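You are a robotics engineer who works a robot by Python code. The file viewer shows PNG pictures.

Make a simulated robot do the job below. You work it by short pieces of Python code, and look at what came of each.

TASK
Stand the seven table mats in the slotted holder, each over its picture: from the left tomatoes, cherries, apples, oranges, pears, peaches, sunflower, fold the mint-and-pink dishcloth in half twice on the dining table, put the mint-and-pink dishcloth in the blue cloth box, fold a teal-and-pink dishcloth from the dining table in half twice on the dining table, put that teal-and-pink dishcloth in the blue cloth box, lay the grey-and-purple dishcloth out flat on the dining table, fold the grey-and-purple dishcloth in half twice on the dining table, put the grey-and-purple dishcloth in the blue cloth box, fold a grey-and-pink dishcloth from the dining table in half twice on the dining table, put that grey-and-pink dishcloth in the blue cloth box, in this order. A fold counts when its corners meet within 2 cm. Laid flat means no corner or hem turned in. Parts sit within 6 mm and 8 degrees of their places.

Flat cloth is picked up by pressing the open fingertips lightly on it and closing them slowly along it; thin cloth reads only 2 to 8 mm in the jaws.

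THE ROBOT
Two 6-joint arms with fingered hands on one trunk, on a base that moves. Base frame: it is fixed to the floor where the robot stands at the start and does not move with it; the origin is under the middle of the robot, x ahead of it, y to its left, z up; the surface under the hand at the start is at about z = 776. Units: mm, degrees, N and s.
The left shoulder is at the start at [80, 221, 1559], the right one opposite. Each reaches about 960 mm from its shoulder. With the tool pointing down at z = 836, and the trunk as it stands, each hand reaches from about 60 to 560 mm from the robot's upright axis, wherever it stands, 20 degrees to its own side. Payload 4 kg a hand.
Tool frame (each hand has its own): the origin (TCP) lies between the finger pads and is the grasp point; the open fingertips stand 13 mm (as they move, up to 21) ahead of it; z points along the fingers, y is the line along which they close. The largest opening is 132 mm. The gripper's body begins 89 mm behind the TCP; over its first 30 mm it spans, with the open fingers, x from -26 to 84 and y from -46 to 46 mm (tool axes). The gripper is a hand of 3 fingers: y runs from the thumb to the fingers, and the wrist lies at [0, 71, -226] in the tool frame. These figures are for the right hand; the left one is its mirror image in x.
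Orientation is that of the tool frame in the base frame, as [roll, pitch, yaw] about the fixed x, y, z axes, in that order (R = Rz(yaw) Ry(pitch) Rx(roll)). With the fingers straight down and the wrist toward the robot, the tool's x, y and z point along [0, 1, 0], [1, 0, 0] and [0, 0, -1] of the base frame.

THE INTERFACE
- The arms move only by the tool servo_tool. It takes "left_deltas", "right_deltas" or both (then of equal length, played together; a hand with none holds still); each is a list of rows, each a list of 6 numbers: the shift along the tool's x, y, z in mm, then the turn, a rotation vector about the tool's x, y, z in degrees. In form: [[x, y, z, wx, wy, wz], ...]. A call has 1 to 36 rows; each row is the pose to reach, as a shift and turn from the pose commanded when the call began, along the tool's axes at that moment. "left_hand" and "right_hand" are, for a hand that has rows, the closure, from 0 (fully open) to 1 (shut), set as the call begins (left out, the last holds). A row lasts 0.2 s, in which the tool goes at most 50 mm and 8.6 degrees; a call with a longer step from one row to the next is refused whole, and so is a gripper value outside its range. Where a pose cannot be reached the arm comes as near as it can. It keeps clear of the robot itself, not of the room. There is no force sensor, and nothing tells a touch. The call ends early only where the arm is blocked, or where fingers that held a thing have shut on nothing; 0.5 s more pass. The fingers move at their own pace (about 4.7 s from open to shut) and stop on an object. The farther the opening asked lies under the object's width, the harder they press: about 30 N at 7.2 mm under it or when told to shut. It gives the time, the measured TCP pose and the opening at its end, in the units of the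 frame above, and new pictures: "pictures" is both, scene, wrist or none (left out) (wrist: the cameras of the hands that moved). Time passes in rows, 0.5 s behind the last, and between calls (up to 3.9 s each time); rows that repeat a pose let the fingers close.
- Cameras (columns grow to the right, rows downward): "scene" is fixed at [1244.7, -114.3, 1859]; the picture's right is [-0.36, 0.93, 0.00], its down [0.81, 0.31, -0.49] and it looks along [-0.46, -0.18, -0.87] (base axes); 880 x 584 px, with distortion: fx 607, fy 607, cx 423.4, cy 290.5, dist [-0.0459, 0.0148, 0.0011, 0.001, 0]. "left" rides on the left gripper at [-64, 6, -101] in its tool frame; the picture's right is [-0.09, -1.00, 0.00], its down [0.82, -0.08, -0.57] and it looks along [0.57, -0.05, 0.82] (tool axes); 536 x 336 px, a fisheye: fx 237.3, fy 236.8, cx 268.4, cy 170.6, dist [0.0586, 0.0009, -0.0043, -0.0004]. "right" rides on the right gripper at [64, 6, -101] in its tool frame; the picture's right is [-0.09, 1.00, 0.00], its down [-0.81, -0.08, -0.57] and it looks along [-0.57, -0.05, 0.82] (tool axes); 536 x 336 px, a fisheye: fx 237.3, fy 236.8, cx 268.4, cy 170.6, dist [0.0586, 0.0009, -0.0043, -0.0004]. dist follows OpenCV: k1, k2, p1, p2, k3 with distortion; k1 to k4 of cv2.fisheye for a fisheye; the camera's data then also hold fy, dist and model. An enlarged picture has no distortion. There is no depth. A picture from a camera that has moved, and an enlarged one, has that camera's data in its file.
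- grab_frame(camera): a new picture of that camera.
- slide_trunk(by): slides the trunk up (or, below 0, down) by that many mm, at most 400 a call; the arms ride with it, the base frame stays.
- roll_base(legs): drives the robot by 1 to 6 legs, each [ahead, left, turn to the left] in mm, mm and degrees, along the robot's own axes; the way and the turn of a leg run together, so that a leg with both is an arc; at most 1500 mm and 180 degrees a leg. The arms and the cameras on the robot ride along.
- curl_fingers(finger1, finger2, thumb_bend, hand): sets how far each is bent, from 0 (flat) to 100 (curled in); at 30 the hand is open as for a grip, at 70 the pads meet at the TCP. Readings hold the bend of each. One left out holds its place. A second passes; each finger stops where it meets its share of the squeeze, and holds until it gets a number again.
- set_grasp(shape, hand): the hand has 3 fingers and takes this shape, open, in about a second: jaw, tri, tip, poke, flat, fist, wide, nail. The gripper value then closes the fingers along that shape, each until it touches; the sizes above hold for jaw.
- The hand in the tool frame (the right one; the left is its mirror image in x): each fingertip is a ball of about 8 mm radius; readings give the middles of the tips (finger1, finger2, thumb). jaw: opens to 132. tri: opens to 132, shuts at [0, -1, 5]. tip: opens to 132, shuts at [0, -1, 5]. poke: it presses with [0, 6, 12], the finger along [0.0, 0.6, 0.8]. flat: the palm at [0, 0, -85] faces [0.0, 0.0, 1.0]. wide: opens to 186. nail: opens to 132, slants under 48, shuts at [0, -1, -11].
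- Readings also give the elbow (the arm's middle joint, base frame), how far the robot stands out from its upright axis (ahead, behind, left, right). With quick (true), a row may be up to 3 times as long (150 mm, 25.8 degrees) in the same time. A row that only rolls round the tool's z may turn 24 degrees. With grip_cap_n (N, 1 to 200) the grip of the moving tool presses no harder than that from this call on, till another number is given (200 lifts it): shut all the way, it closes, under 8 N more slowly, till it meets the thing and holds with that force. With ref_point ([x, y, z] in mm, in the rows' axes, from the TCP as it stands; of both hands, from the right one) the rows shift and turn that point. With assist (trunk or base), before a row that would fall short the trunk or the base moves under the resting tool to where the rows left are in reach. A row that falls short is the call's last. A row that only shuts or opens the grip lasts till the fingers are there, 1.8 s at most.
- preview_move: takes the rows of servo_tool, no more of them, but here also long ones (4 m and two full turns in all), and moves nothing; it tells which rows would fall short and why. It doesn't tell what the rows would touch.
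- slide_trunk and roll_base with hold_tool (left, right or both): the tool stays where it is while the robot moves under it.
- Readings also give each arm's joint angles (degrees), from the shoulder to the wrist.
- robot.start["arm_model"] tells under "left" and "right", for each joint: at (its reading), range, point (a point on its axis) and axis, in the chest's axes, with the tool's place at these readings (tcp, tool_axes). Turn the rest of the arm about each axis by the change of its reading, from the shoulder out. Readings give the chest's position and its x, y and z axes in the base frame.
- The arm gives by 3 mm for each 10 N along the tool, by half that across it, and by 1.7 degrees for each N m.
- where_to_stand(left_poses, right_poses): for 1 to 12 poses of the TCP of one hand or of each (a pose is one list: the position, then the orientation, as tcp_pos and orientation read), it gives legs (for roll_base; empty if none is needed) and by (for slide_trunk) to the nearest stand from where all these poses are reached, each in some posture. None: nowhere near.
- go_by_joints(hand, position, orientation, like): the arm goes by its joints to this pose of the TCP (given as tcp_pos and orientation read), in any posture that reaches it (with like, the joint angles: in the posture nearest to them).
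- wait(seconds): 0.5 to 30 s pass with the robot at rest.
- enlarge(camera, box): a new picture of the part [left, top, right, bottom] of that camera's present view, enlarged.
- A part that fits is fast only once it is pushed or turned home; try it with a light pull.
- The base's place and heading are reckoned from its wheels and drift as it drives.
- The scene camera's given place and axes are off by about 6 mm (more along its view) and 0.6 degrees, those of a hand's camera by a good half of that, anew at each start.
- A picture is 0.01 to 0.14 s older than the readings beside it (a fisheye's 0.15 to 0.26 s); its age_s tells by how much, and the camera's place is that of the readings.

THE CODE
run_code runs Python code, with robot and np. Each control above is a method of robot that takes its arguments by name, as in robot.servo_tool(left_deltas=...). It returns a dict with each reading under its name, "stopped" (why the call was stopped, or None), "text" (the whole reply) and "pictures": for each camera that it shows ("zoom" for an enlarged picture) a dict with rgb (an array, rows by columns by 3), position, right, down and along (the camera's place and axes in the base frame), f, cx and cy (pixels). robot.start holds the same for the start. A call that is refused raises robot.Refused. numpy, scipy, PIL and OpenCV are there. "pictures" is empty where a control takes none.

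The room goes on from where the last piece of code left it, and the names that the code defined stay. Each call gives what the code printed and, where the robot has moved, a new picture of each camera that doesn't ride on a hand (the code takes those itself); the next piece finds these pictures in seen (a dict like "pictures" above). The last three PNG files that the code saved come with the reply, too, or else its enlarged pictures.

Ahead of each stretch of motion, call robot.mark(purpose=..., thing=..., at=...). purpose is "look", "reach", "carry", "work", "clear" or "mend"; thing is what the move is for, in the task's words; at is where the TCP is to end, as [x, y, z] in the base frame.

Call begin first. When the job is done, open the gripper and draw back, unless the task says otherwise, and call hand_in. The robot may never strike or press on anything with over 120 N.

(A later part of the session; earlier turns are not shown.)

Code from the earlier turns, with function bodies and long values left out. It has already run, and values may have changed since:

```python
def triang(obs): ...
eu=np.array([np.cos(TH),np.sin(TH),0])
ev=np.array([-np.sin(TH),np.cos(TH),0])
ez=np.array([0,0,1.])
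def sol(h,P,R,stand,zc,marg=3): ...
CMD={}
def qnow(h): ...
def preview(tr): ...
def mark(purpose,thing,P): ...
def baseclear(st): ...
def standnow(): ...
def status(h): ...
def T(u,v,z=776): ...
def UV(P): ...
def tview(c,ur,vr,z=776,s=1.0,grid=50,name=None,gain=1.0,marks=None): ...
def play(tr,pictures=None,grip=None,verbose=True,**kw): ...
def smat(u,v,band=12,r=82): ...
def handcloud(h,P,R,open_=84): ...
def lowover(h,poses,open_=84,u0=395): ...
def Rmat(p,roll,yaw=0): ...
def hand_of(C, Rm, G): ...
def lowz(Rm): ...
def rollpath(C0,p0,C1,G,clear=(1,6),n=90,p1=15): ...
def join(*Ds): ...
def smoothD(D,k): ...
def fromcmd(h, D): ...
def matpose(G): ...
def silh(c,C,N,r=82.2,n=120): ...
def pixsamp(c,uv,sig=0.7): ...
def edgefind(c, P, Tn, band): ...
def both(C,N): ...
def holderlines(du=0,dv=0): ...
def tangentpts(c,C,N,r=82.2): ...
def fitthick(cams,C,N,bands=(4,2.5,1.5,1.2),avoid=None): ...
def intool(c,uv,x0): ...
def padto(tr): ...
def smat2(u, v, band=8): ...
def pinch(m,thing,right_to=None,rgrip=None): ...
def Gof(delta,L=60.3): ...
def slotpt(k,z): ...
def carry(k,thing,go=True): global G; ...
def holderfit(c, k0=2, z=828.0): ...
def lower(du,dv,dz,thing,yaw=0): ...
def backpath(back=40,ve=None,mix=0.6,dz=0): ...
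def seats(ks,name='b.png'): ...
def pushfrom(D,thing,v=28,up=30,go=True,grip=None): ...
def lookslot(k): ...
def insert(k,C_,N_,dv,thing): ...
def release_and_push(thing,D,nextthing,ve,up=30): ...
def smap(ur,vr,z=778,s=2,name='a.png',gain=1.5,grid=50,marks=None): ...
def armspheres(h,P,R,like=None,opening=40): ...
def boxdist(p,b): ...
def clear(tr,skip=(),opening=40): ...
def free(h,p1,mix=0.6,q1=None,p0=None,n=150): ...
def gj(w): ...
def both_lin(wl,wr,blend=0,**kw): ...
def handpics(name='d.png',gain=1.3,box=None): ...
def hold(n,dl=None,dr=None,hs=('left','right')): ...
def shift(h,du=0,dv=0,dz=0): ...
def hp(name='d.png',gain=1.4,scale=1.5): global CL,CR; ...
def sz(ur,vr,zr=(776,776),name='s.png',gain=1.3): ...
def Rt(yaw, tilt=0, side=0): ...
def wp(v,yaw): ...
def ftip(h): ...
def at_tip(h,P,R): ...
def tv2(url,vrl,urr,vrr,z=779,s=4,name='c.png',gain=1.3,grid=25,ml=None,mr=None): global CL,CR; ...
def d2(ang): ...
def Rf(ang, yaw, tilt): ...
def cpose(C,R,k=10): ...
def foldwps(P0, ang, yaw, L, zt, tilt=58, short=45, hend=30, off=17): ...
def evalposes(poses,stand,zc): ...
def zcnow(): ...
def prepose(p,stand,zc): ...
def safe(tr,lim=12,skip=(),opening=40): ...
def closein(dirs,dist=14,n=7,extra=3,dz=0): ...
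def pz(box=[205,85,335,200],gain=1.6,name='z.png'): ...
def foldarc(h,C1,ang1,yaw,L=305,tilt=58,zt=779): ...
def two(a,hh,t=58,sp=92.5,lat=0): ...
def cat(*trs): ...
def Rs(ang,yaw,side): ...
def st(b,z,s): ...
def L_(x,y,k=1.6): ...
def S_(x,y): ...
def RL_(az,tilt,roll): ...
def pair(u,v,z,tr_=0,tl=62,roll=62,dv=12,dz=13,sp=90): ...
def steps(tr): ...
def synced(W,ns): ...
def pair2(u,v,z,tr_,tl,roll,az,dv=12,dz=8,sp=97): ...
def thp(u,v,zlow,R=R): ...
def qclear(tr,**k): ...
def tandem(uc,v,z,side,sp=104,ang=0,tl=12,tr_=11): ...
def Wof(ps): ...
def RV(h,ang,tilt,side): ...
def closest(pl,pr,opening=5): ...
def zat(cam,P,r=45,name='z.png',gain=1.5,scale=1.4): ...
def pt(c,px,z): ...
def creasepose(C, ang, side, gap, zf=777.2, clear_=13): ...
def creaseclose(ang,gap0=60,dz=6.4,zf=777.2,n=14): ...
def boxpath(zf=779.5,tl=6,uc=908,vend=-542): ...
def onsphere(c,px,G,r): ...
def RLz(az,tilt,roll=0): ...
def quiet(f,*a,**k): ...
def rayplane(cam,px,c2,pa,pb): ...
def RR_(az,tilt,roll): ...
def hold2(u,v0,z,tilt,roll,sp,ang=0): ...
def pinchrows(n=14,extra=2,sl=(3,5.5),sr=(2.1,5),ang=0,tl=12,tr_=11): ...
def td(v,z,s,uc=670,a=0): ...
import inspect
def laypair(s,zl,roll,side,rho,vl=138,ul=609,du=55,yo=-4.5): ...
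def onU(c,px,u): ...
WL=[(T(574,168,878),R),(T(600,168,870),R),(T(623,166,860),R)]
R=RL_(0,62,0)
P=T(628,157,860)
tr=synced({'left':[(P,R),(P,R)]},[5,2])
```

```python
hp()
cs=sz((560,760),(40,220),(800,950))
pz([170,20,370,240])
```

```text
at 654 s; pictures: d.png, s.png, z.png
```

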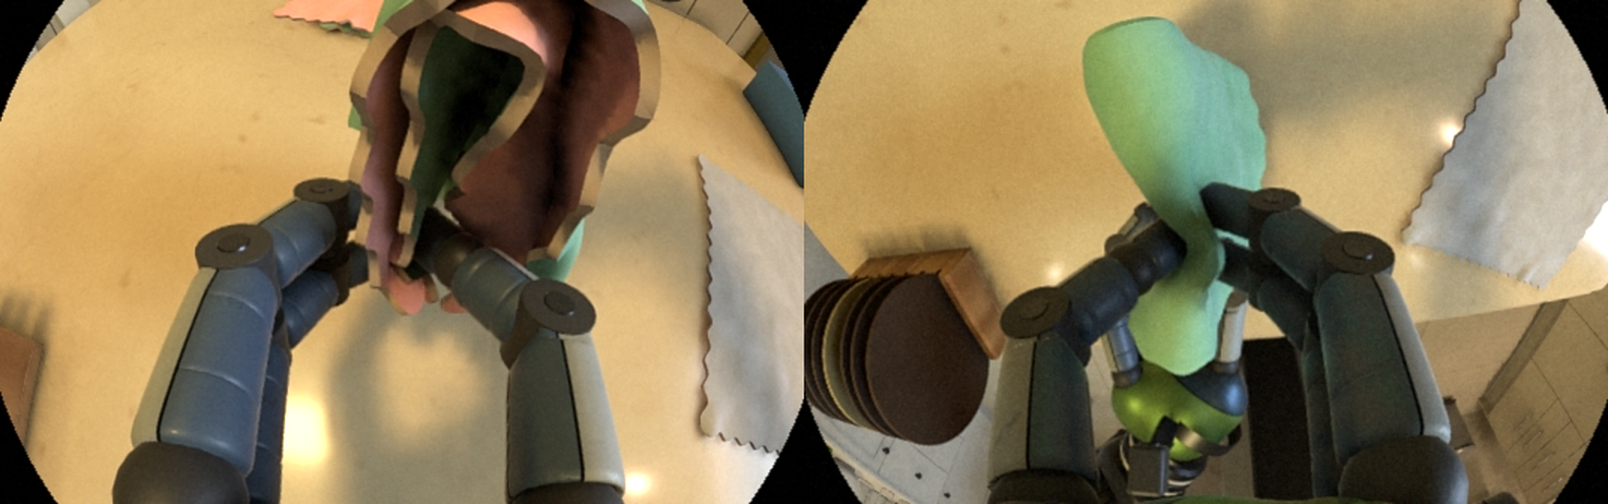

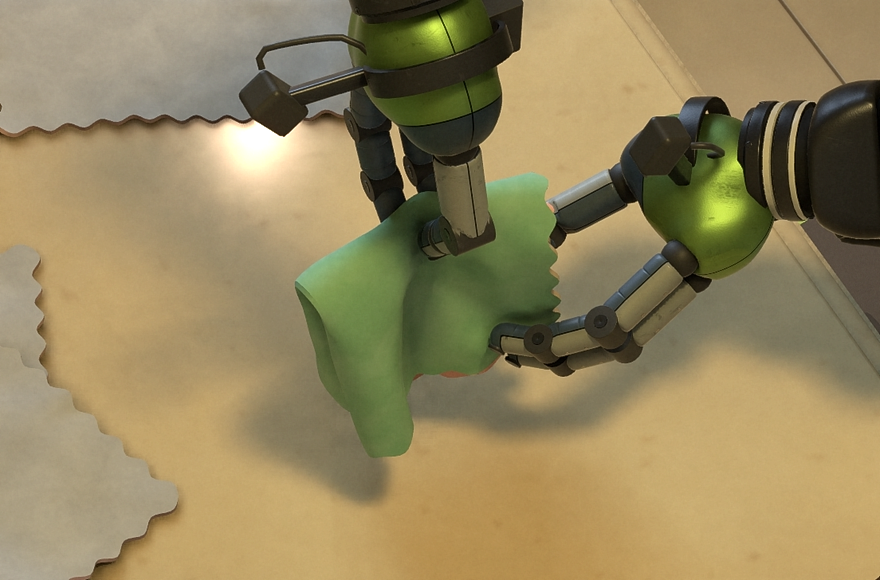

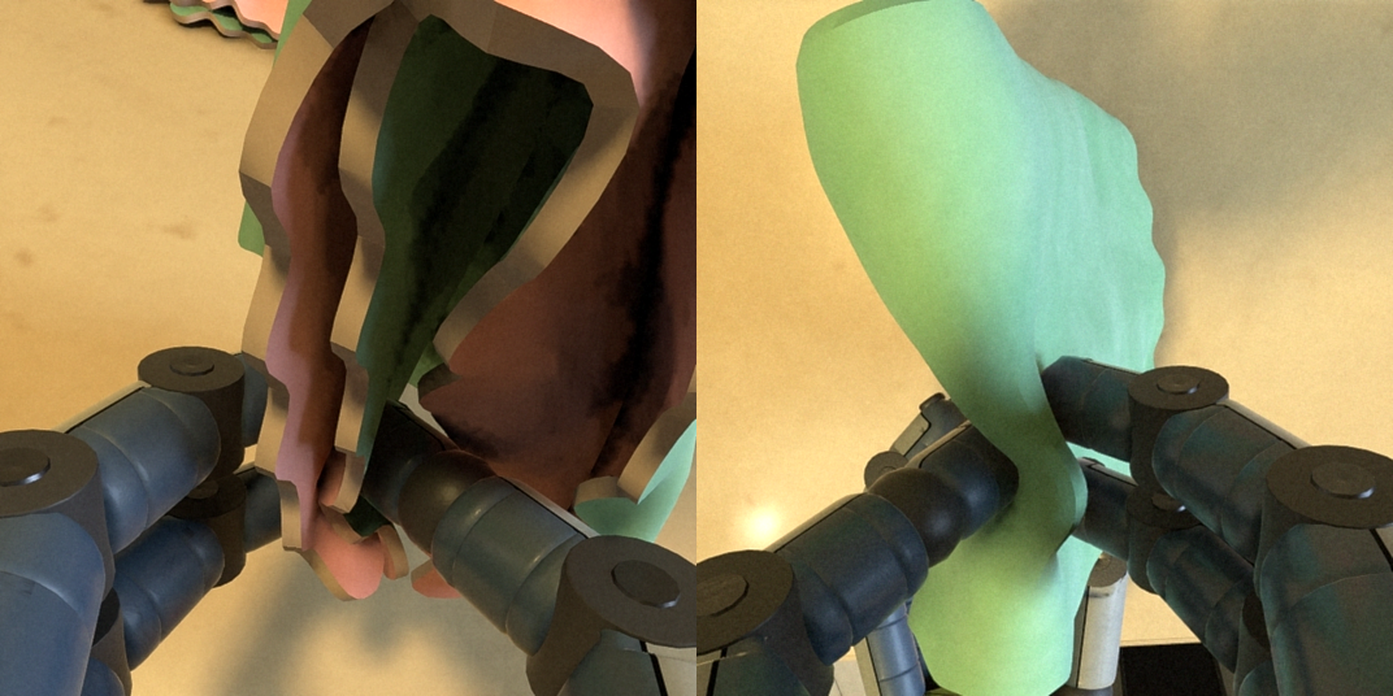

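```python
def lp(Gv,Gz,side,s,roll,rho=80,du=38):
    G=T(668,Gv,Gz); R=Rs(0,-90,side); ph=np.radians(s)
    g=G-du*eu+rho*np.sin(ph)*ev-rho*np.cos(ph)*ez
    return (g-4*eu+2*ez,RL_(0,62,roll)),(G-R@np.array([0,-4.5,5]),R)
ps=[lp(140,915,10,42,22),lp(118,893,18,62,40),lp(72,856,25,84,55),lp(30,818,29,103,63),lp(2,794,30,112,66)]
for p in ps: print(UV(p[0][0]),UV(p[1][0]))
tr=synced(Wof(ps),[4,3,4,4,3]); print(safe(tr,opening=20), steps(tr)); preview(tr)
mark('mend','teal-and-pink dishcloth',ps[-1][1][0])
play(tr)
```

```text
[626.  193.5 857.5] [668.  134.7 919.1]
[626.  188.6 857.4] [668.  112.2 896.4]
[626.  151.6 849.6] [668.   65.8 858.6]
[626.  107.9 838. ] [668.   23.6 820.2]
[626.   76.2 826. ] [668.   -4.4 796.1]
clear: {'col left': 44, 'mats left': 54, 'table left': 23, 'table right': 15, 'arms': 54}
True (np.float64(17.762315164168115), np.float64(7.196771265560167))
every row is in reach
left fingertips at the last pose, as now bent (base frame): [[511.0, -378.0, 833.0], [522.0, -359.0, 824.0], [508.0, -368.0, 818.0]]
right fingertips at the last pose, as now bent (base frame): [[493.0, -462.0, 790.0], [477.0, -445.0, 789.0], [495.0, -443.0, 800.0]]
left at [626.   75.8 826.5] err [-0.  -0.4  0.5] ang [ 0. -0. -0.] w 0.0 t 658.2
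right at [667.8  -4.3 796.6] err [-0.2  0.1  0.5] ang [ 0.1  0.2 -0.2] w 1.0 t 658.2
at 658 s; pictures: scene
```

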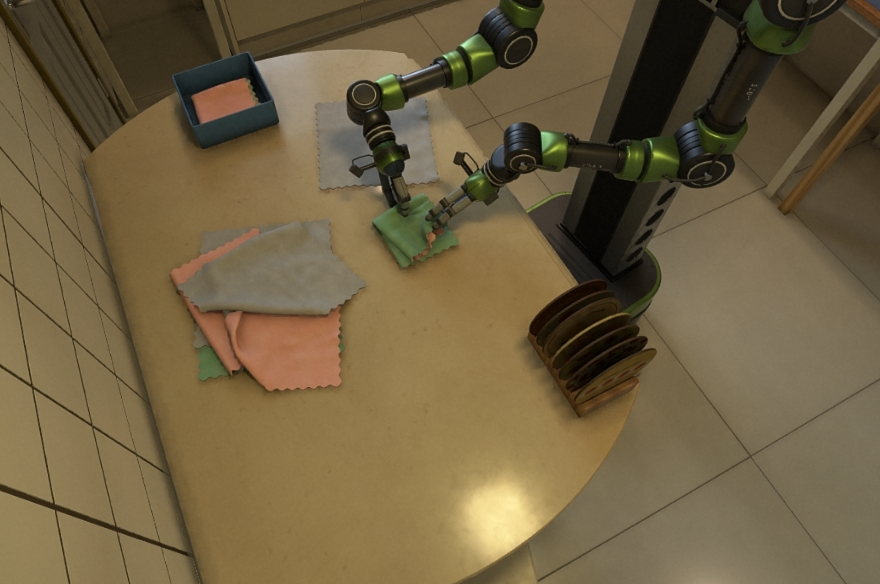

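```python
hp()
cs=sz((560,760),(-40,170),(776,830))
tview(cs,(560,770),(-40,160),z=785,s=4,grid=20,name='t.png',gain=1.3);
```

```text
at 659 s; pictures: d.png, s.png, t.png
```

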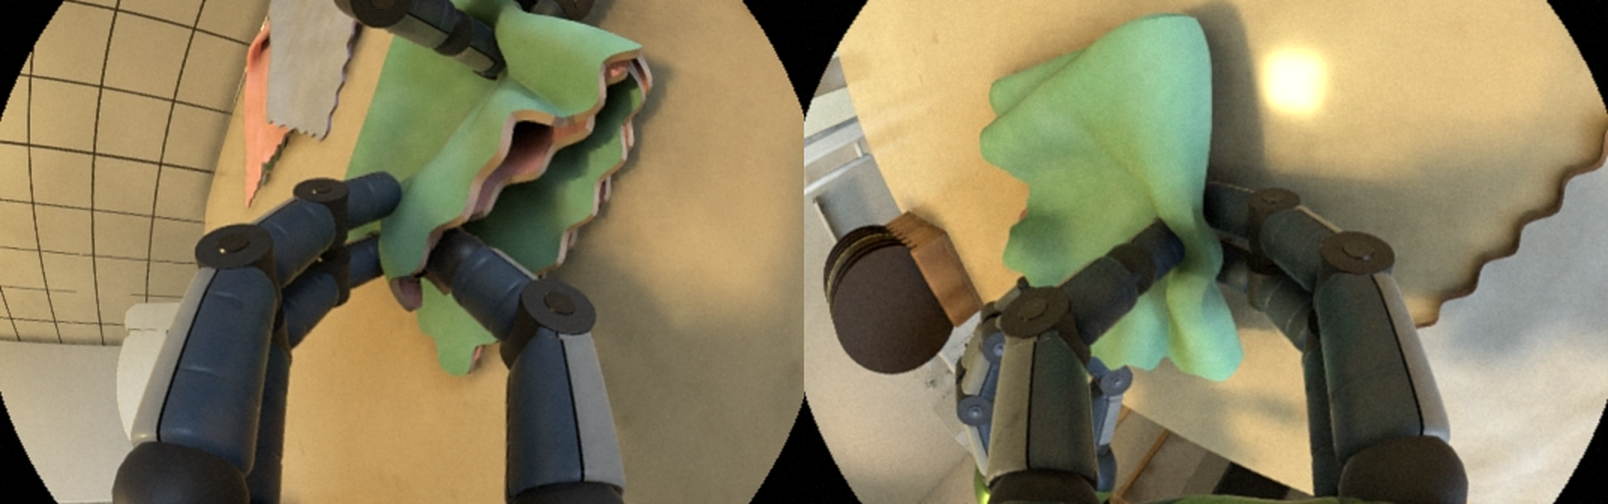

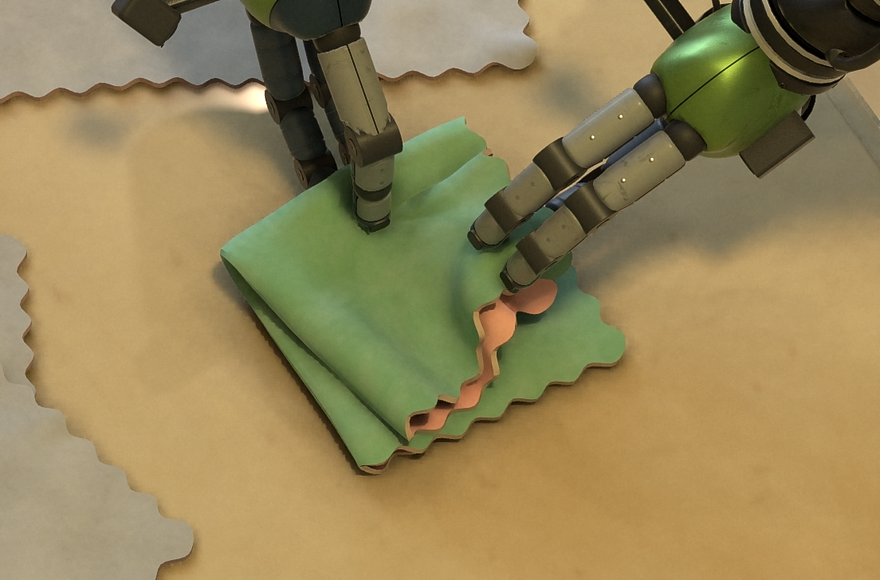

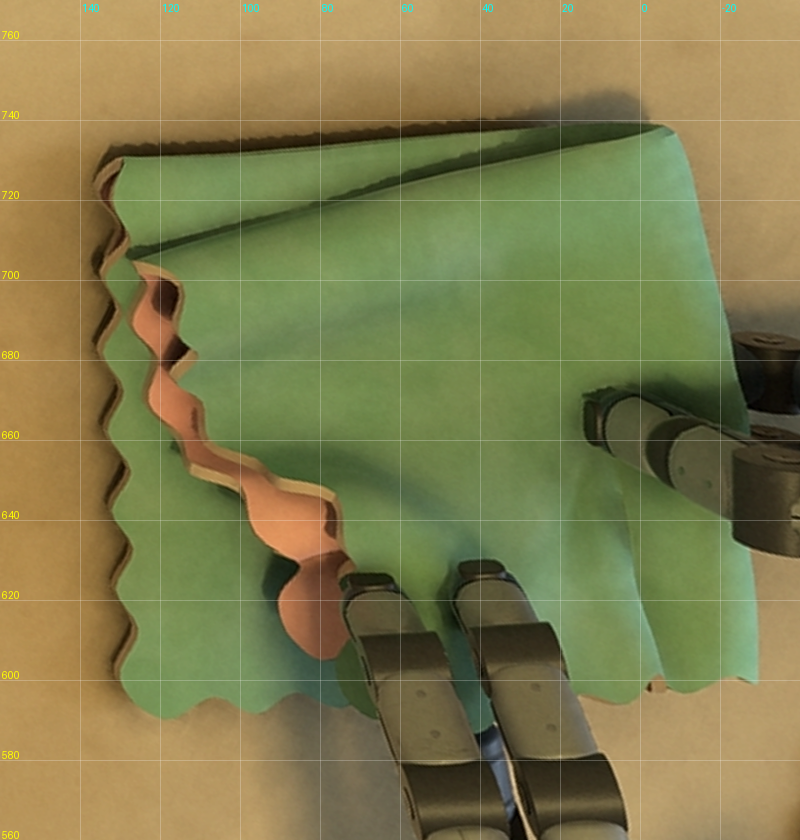

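```python
P0,R0=CMD['right']
W=[(P0+5*ez,R0),(P0+9*ez-14*R0[:,2],R0),(T(676,-40,880),Rs(0,-90,20))]
tr=synced({'right':W},[3,3,4]); print(safe(tr,opening=30))
mark('clear','teal-and-pink dishcloth',W[-1][0])
play(tr,grip={'right':1-40/132})
```

```text
clear: {'table left': 21, 'table right': 14, 'arms': 54}
True
right at [675.5 -40.2 880.4] err [-0.5 -0.2  0.4] ang [-0.1  0.2  0. ] w 40.1 t 661.9
at 662 s; pictures: scene
```

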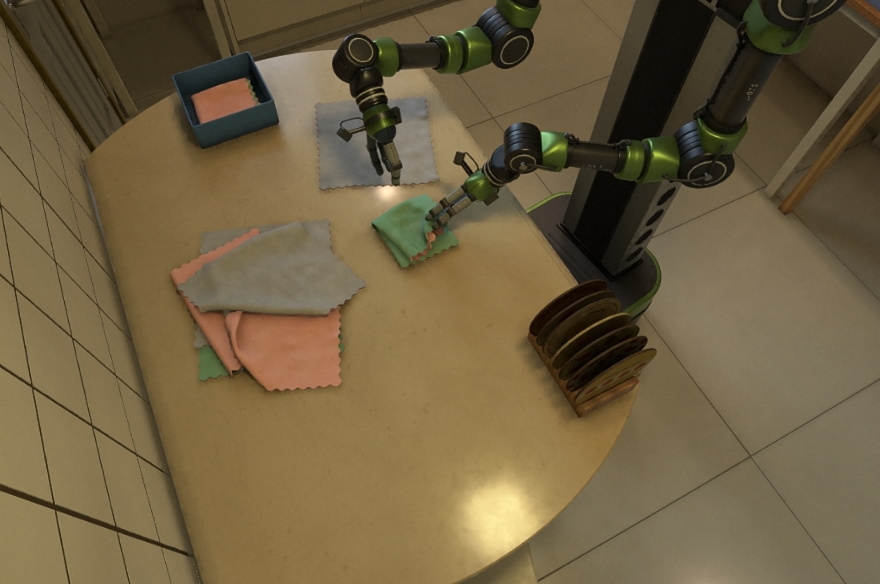

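```python
hp()
cs=sz((560,760),(-40,170),(776,830))
tview(cs,(560,770),(-40,160),z=785,s=4,grid=20,name='t.png',gain=1.3);
```

```text
at 662 s; pictures: d.png, s.png, t.png
```

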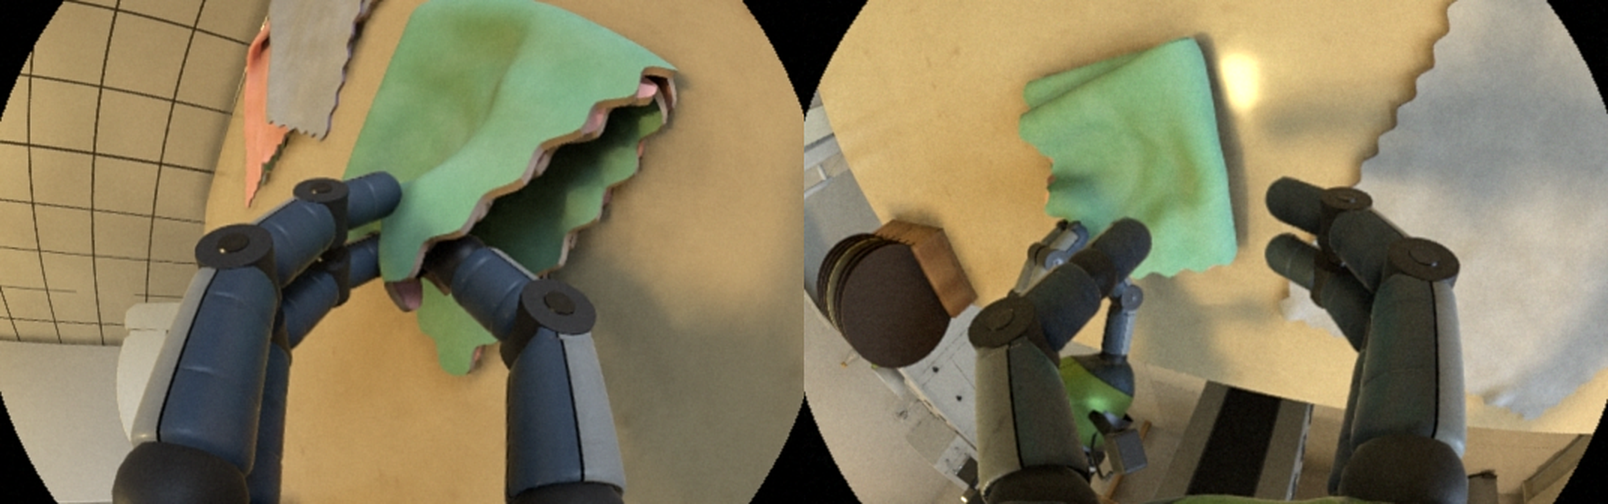

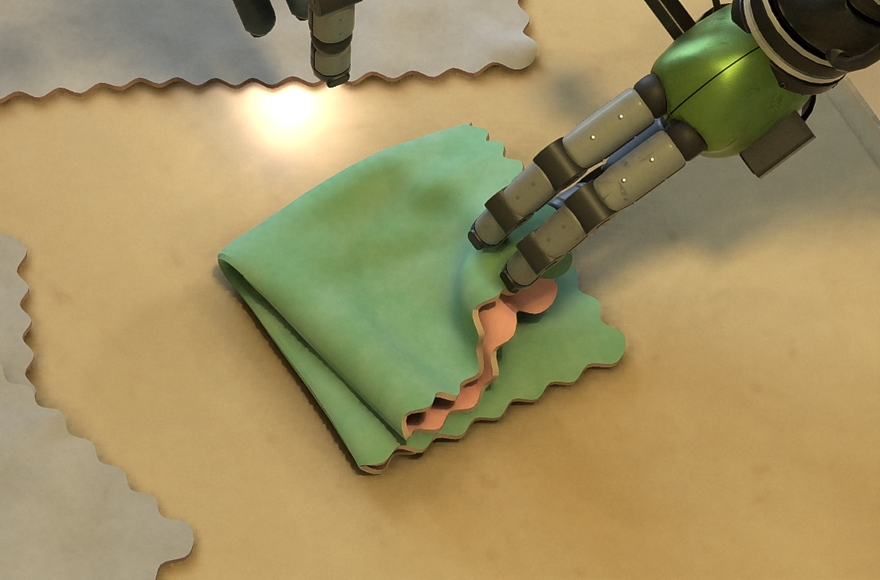

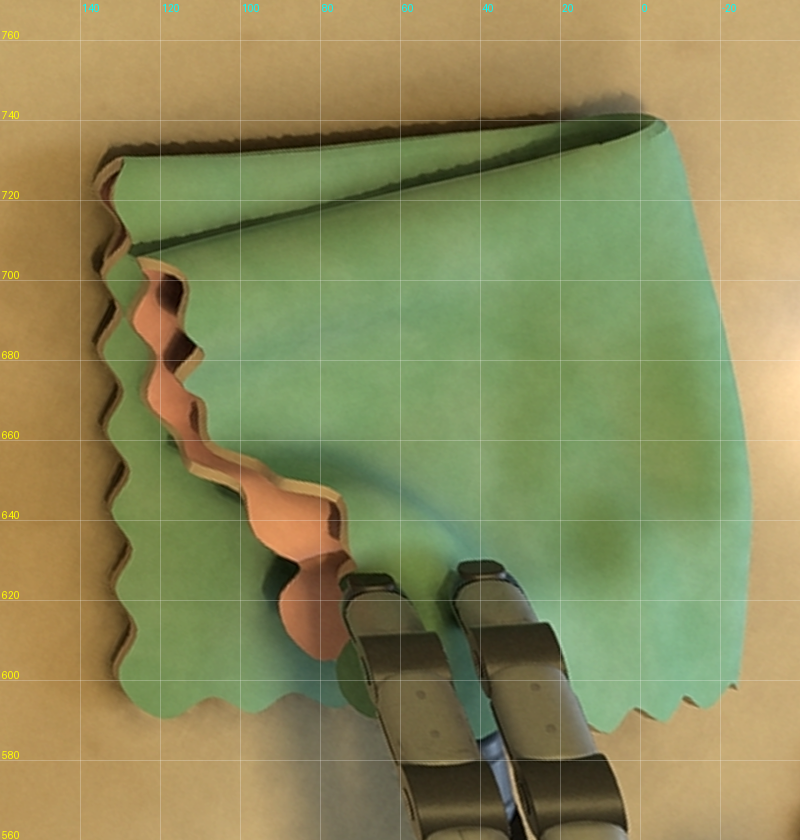

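```python
W=[(T(640,84,846),RL_(0,62,68)),(T(656,100,836),RL_(0,62,72))]
tr=synced({'left':W},[3,4]); print(safe(tr,opening=20))
mark('mend','teal-and-pink dishcloth',W[-1][0])
play(tr)
```

```text
clear: {'table left': 28}
True
left at [656.2  99.6 836.2] err [ 0.2 -0.4  0.2] ang [-0.1 -0.1  0.1] w 0.0 t 663.7
at 664 s; pictures: scene
```

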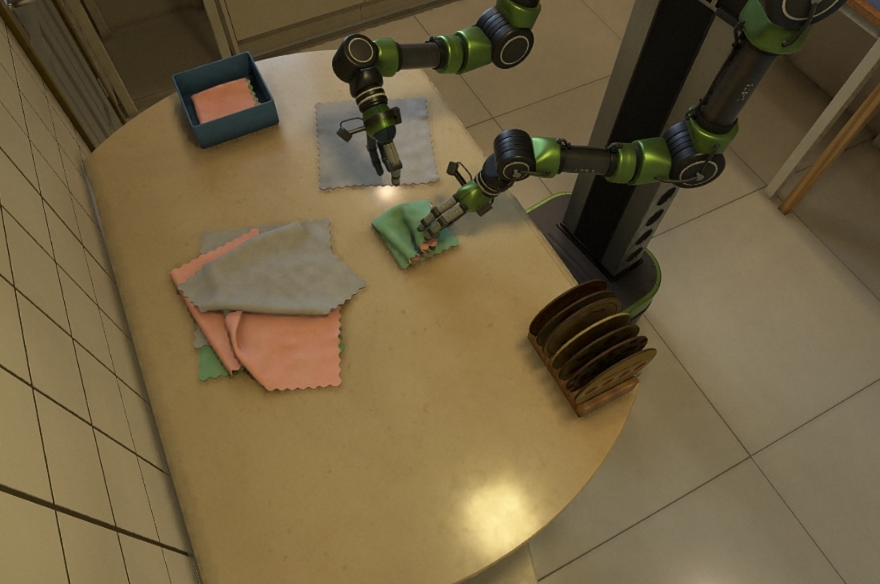

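```python
hp()
cs=sz((560,760),(-40,170),(776,830))
tview(cs,(560,770),(-40,160),z=785,s=4,grid=20,name='t.png',gain=1.3);
```

```text
at 666 s; pictures: d.png, s.png, t.png
```

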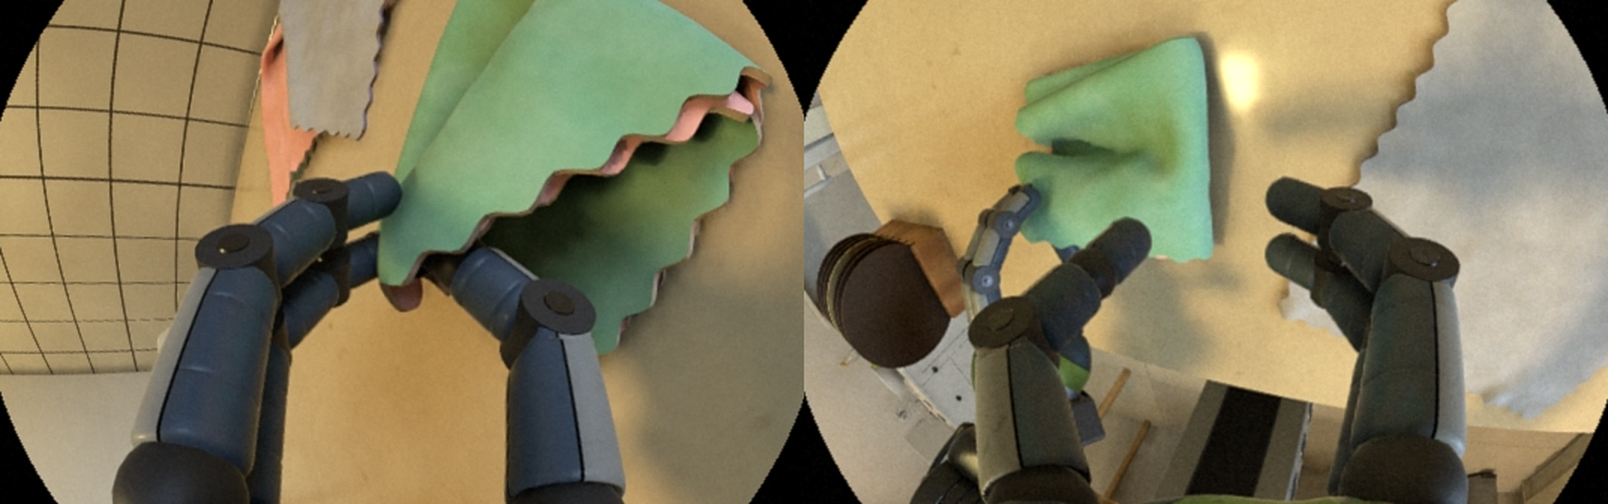

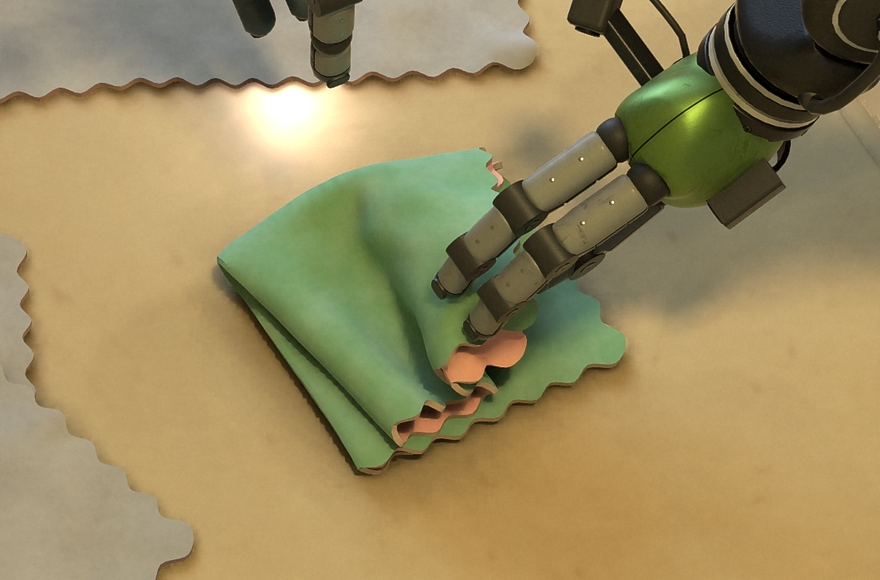

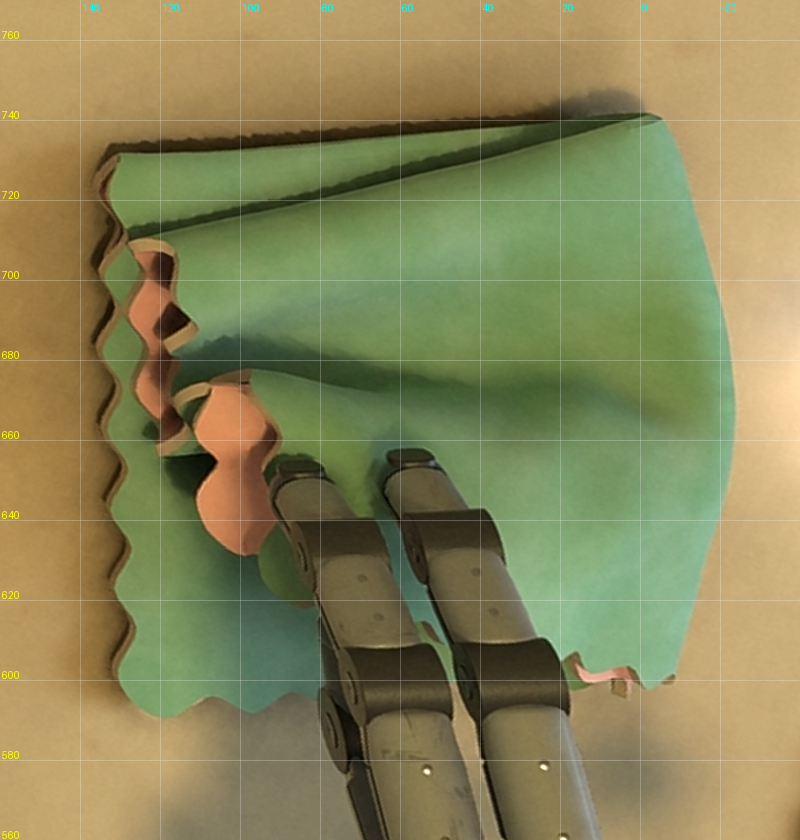

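```python
W=[(T(628,101,826),RL_(0,65,75)),(T(602,101,813),RL_(0,68,78))]
tr=synced({'left':W},[3,4]); print(safe(tr,opening=5))
mark('mend','teal-and-pink dishcloth',W[-1][0])
play(tr)
```

```text
clear: {'table left': 2}
False
left at [602.2 101.2 812.8] err [ 0.2  0.2 -0.2] ang [-0.  -0.   0.1] w 0.0 t 667.6
at 668 s; pictures: scene
```

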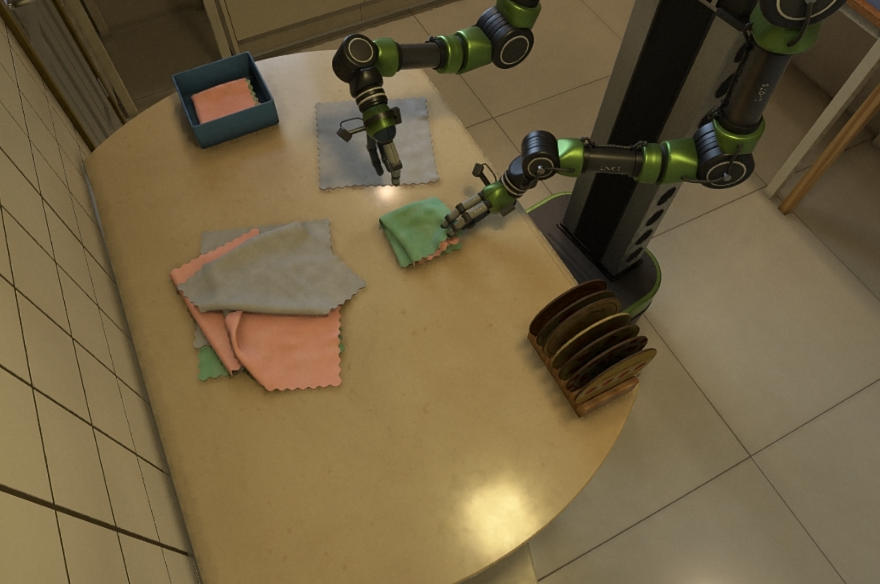

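```python
hp()
cs=sz((560,760),(-40,170),(776,830))
tview(cs,(560,770),(-40,160),z=790,s=4,grid=20,name='t.png',gain=1.3);
```

```text
at 669 s; pictures: d.png, s.png, t.png
```

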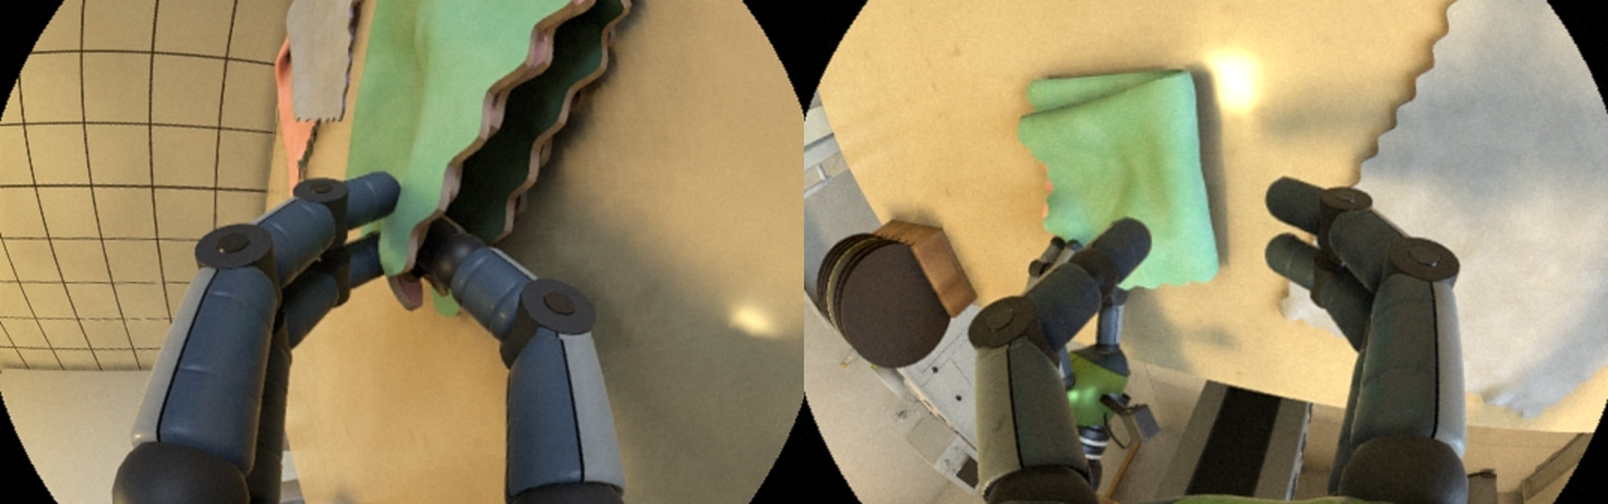

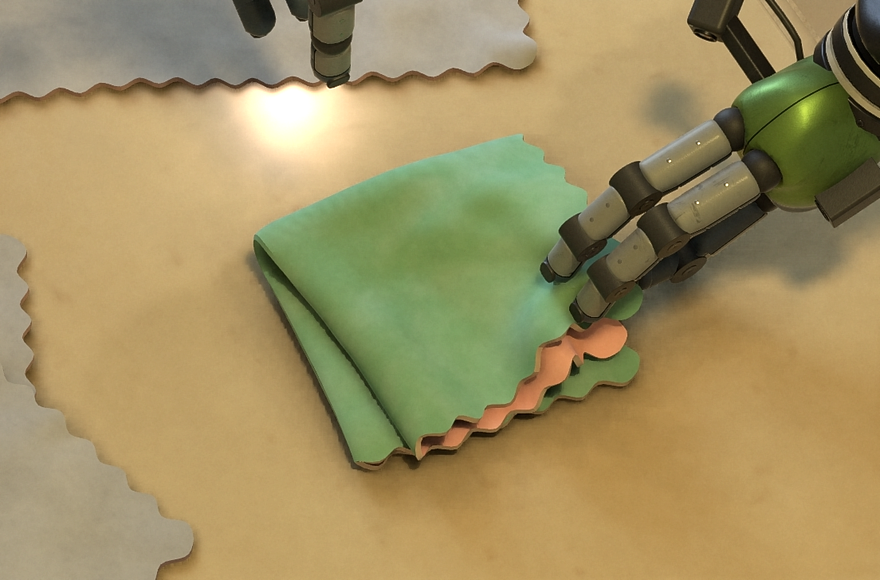

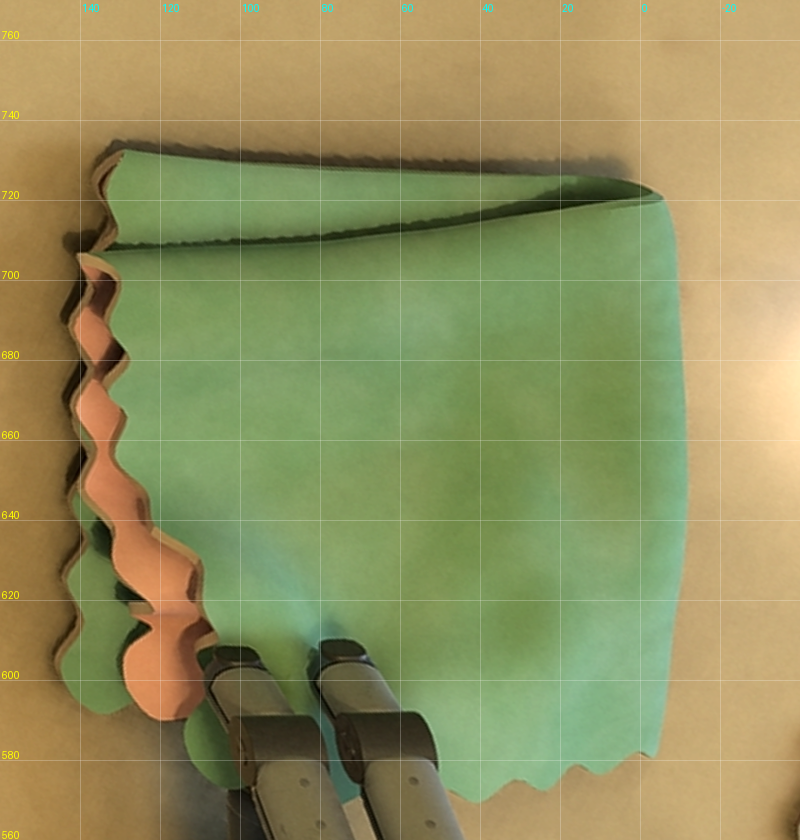

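```python
cs=sz((680,745),(95,150),(780,805),name='s.png',gain=1.5)
zr=zat('right',T(710,110,792),r=40,name='z.png',gain=1.4,scale=1.6)
for yaw,tl in [(0,0),(0,-10),(0,8),(-20,0),(20,0)]:
    R=Rt(yaw,tl,0); s=sol('right',T(700,112,801),R,standnow(),zcnow(),marg=0.5)
    print(yaw,tl,None if s is None else np.round(s,0) if not isinstance(s,tuple) else s)
print(qnow('right'))
```

```text
0 0 [ -20.   45.   33.   19. -114.   29.]
0 -10 None
0 8 None
-20 0 [ -18.   40.   42.   29. -110.   49.]
20 0 [ -22.   49.   26.    7. -114.   10.]
[  9.2  11.5  94.7  61.2 -99.4 103. ]
at 674 s; pictures: s.png, z.png
```

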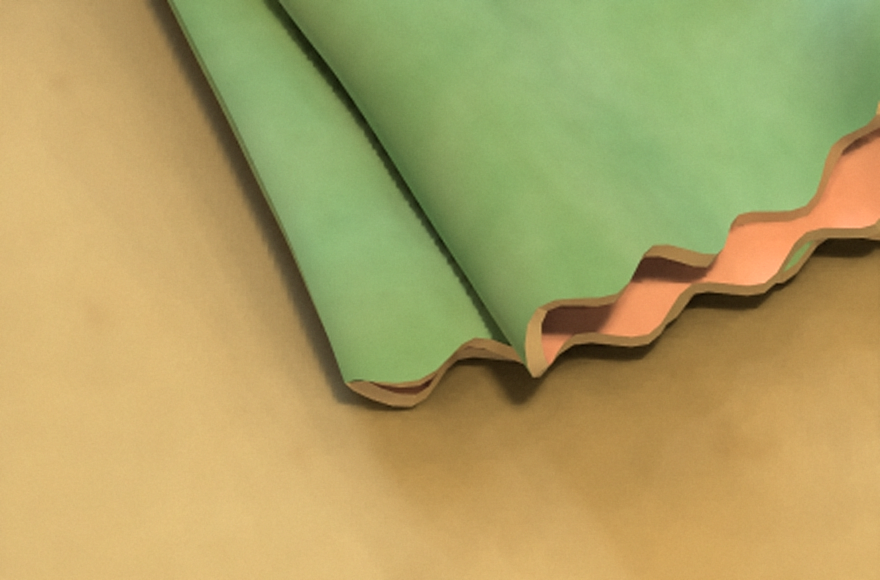

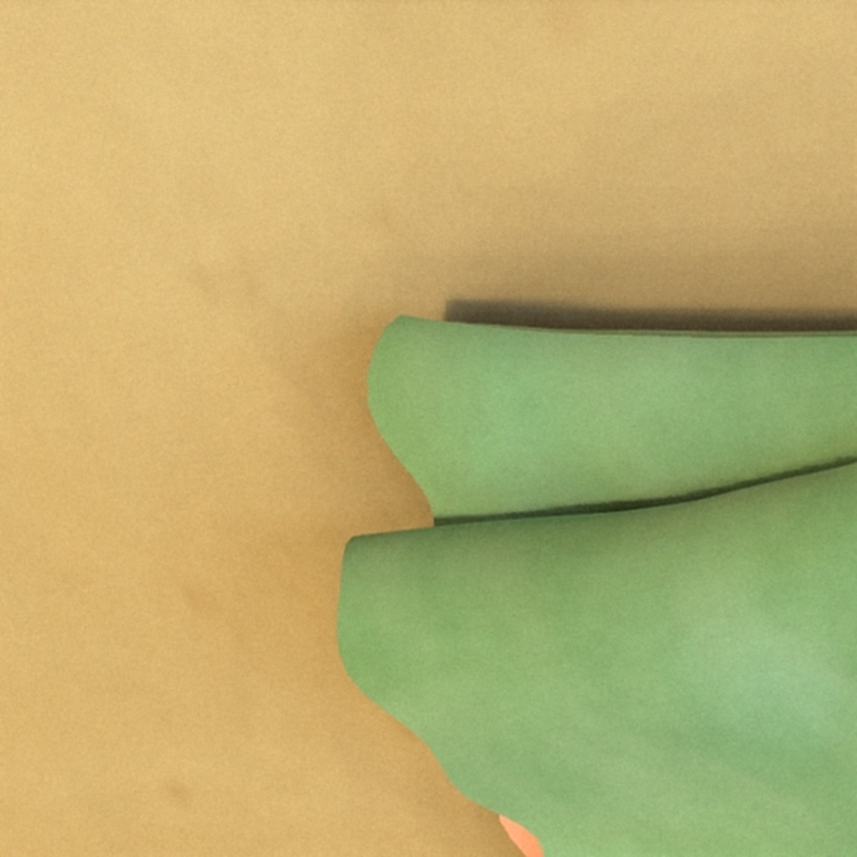

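```python
for yaw in [-10,-20,-30]:
  for tl in [-5,0,5]:
    for sd in [0,10,18]:
        R=Rt(yaw,tl,sd); o=[]
        for P in [T(700,106,801),T(724,104,818),T(724,90,850)]:
            s=sol('right',P,R,standnow(),zcnow(),marg=0.5)
            o.append(None if s is None else (int(s[2]),int(s[4])))
        print(yaw,tl,sd,o)
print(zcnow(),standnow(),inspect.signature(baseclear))
r=triang([(cs,np.array([535,377.])),(zr,np.array([349,538.])/1.6)]); print(UV(r[0]),r[1])
r=triang([(cs,np.array([347,382.])),(zr,np.array([400,317.])/1.6)]); print(UV(r[0]),r[1])
r=triang([(cs,np.array([545,309.])),(zr,np.array([338,630.])/1.6)]); print(UV(r[0]),r[1])
```

```text
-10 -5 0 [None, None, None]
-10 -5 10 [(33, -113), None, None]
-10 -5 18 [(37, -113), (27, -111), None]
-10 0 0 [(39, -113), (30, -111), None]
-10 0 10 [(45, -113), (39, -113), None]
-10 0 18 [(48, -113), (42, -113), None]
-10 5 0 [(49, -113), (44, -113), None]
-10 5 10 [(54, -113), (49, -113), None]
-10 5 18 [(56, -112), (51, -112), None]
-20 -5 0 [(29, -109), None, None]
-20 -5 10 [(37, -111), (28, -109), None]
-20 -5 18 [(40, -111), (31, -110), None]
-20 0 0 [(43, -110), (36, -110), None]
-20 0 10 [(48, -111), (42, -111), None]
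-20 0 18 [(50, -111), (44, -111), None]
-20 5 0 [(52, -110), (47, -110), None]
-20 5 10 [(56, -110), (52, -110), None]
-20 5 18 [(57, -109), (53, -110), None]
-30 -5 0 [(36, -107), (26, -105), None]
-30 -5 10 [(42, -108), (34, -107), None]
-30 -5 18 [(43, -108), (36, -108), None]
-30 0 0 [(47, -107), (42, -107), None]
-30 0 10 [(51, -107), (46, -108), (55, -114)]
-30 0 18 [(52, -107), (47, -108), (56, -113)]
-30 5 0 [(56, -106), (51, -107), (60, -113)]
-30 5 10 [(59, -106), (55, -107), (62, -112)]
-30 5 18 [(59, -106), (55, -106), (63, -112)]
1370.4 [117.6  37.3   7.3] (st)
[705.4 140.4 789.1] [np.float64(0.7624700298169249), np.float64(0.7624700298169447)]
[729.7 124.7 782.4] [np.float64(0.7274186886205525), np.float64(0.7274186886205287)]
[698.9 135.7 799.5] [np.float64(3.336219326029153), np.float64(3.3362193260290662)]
at 674 s; pictures: none, as the robot has not moved
```

```python
W=[(T(626,111,815),RL_(0,68,78))]
tr=synced({'left':W},[5]); print(safe(tr,opening=5))
mark('mend','teal-and-pink dishcloth',W[-1][0])
play(tr)
```

```text
clear: {'table left': 2}
False
left at [625.8 110.6 815.7] err [-0.2 -0.4  0.7] ang [-0.1  0.1  0.1] w 0.0 t 675.2
at 675 s; pictures: scene
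```

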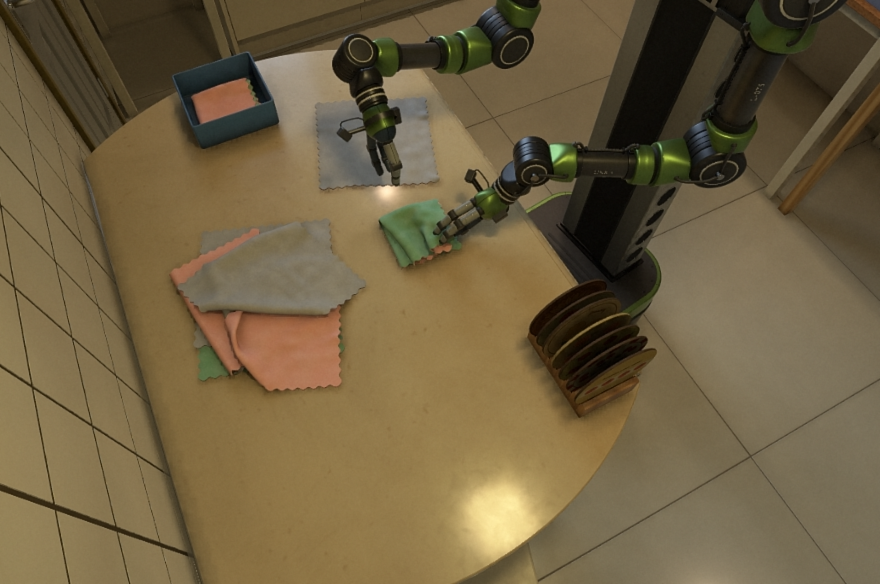

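```python
hp()
cs=sz((560,760),(-40,170),(776,830))
tview(cs,(560,770),(-40,160),z=790,s=4,grid=20,name='t.png',gain=1.3);
```

```text
at 677 s; pictures: d.png, s.png, t.png
```

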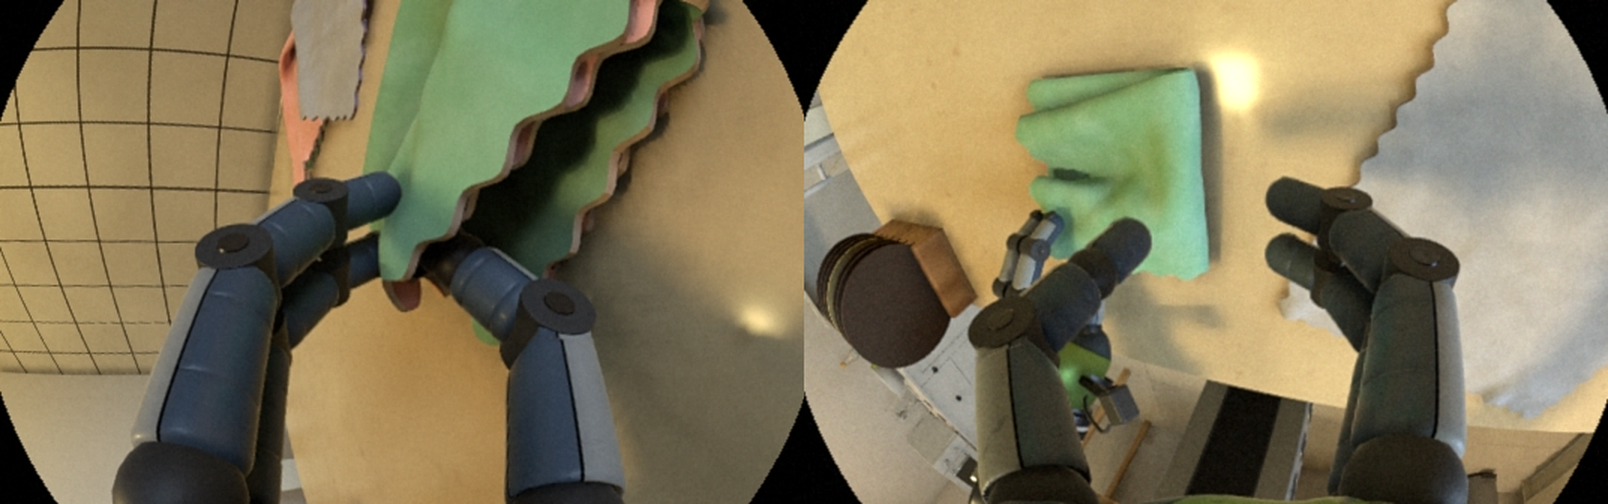

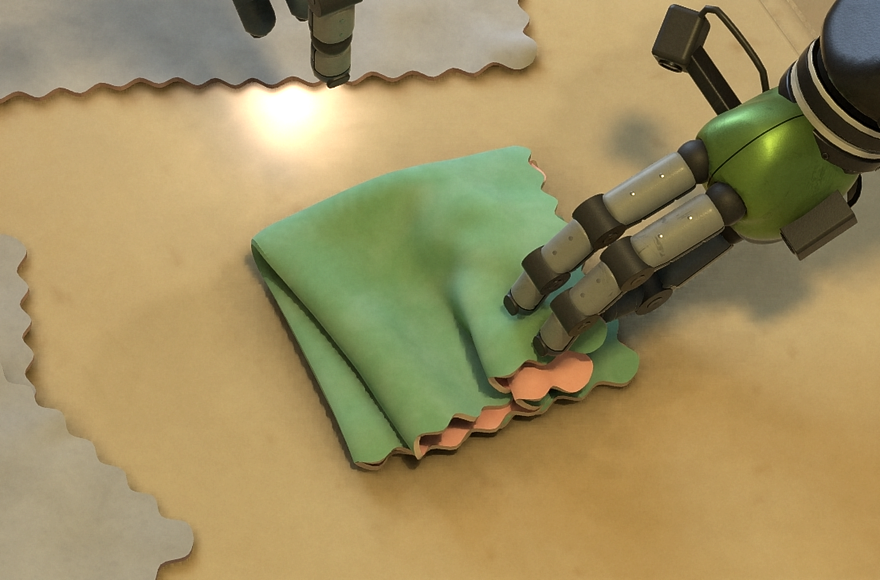

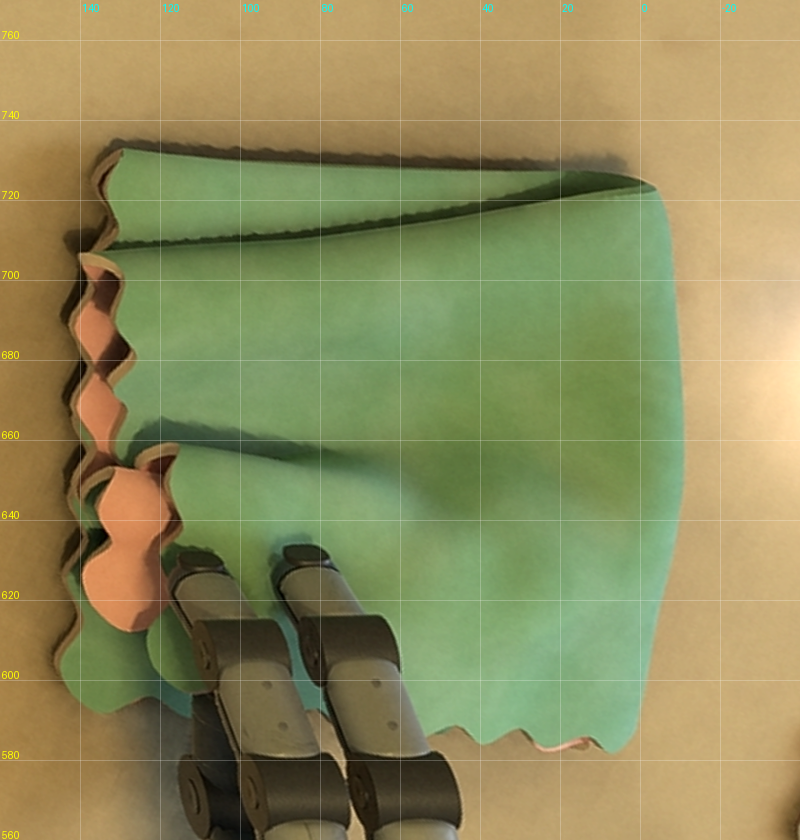

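```python
Rp=Rt(-22,2,6)
def tips_(P,R,w): return [UV(P+R@np.array(t)).round(1) for t in [(12,w/2+8,5),(-12,w/2+8,5),(0,-w/2-9,4)]]
Pp=T(699,104,799.5)
print(tips_(Pp,Rp,42))
WR=[(T(694,50,858),Rt(-55,2,14)),(T(699,102,828),Rp),(Pp,Rp)]
WL=[(T(612,106,815),RL_(0,68,78)),(T(604,103,814),RL_(0,68,78)),(T(604,103,814),RL_(0,68,78))]
tr=synced({'left':WL,'right':WR},[5,5,4]); print(safe(tr,opening=42)); preview(tr)
print(closest(tr['left'][-1],tr['right'][-1],opening=42))
```

```text
[array([730.5, 104.8, 795.7]), array([721.6,  82.7, 793. ]), array([671.3, 115.6, 795.7])]
unreachable right [698.1  89.5 841.4]
clear: {'table left': -1, 'table right': 43, 'arms': 13}
False
right hand would fall short: row 12, 13 (row 12: joint 5 at its end (1 is at the shoulder); short by 8.0 mm and 5.0 degrees; another posture of the arm reaches the last pose; with assist the robot looks for a place from which the rows are in reach)
left fingertips at the last pose, as now bent (base frame): [[511.0, -345.0, 820.0], [525.0, -325.0, 815.0], [511.0, -333.0, 805.0]]
right fingertips at the last pose, as now bent (base frame): [[606.0, -415.0, 796.0], [584.0, -424.0, 793.0], [570.0, -368.0, 796.0]]
(16, 16, 13, 90, 90)
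at 681 s; pictures: scene
```

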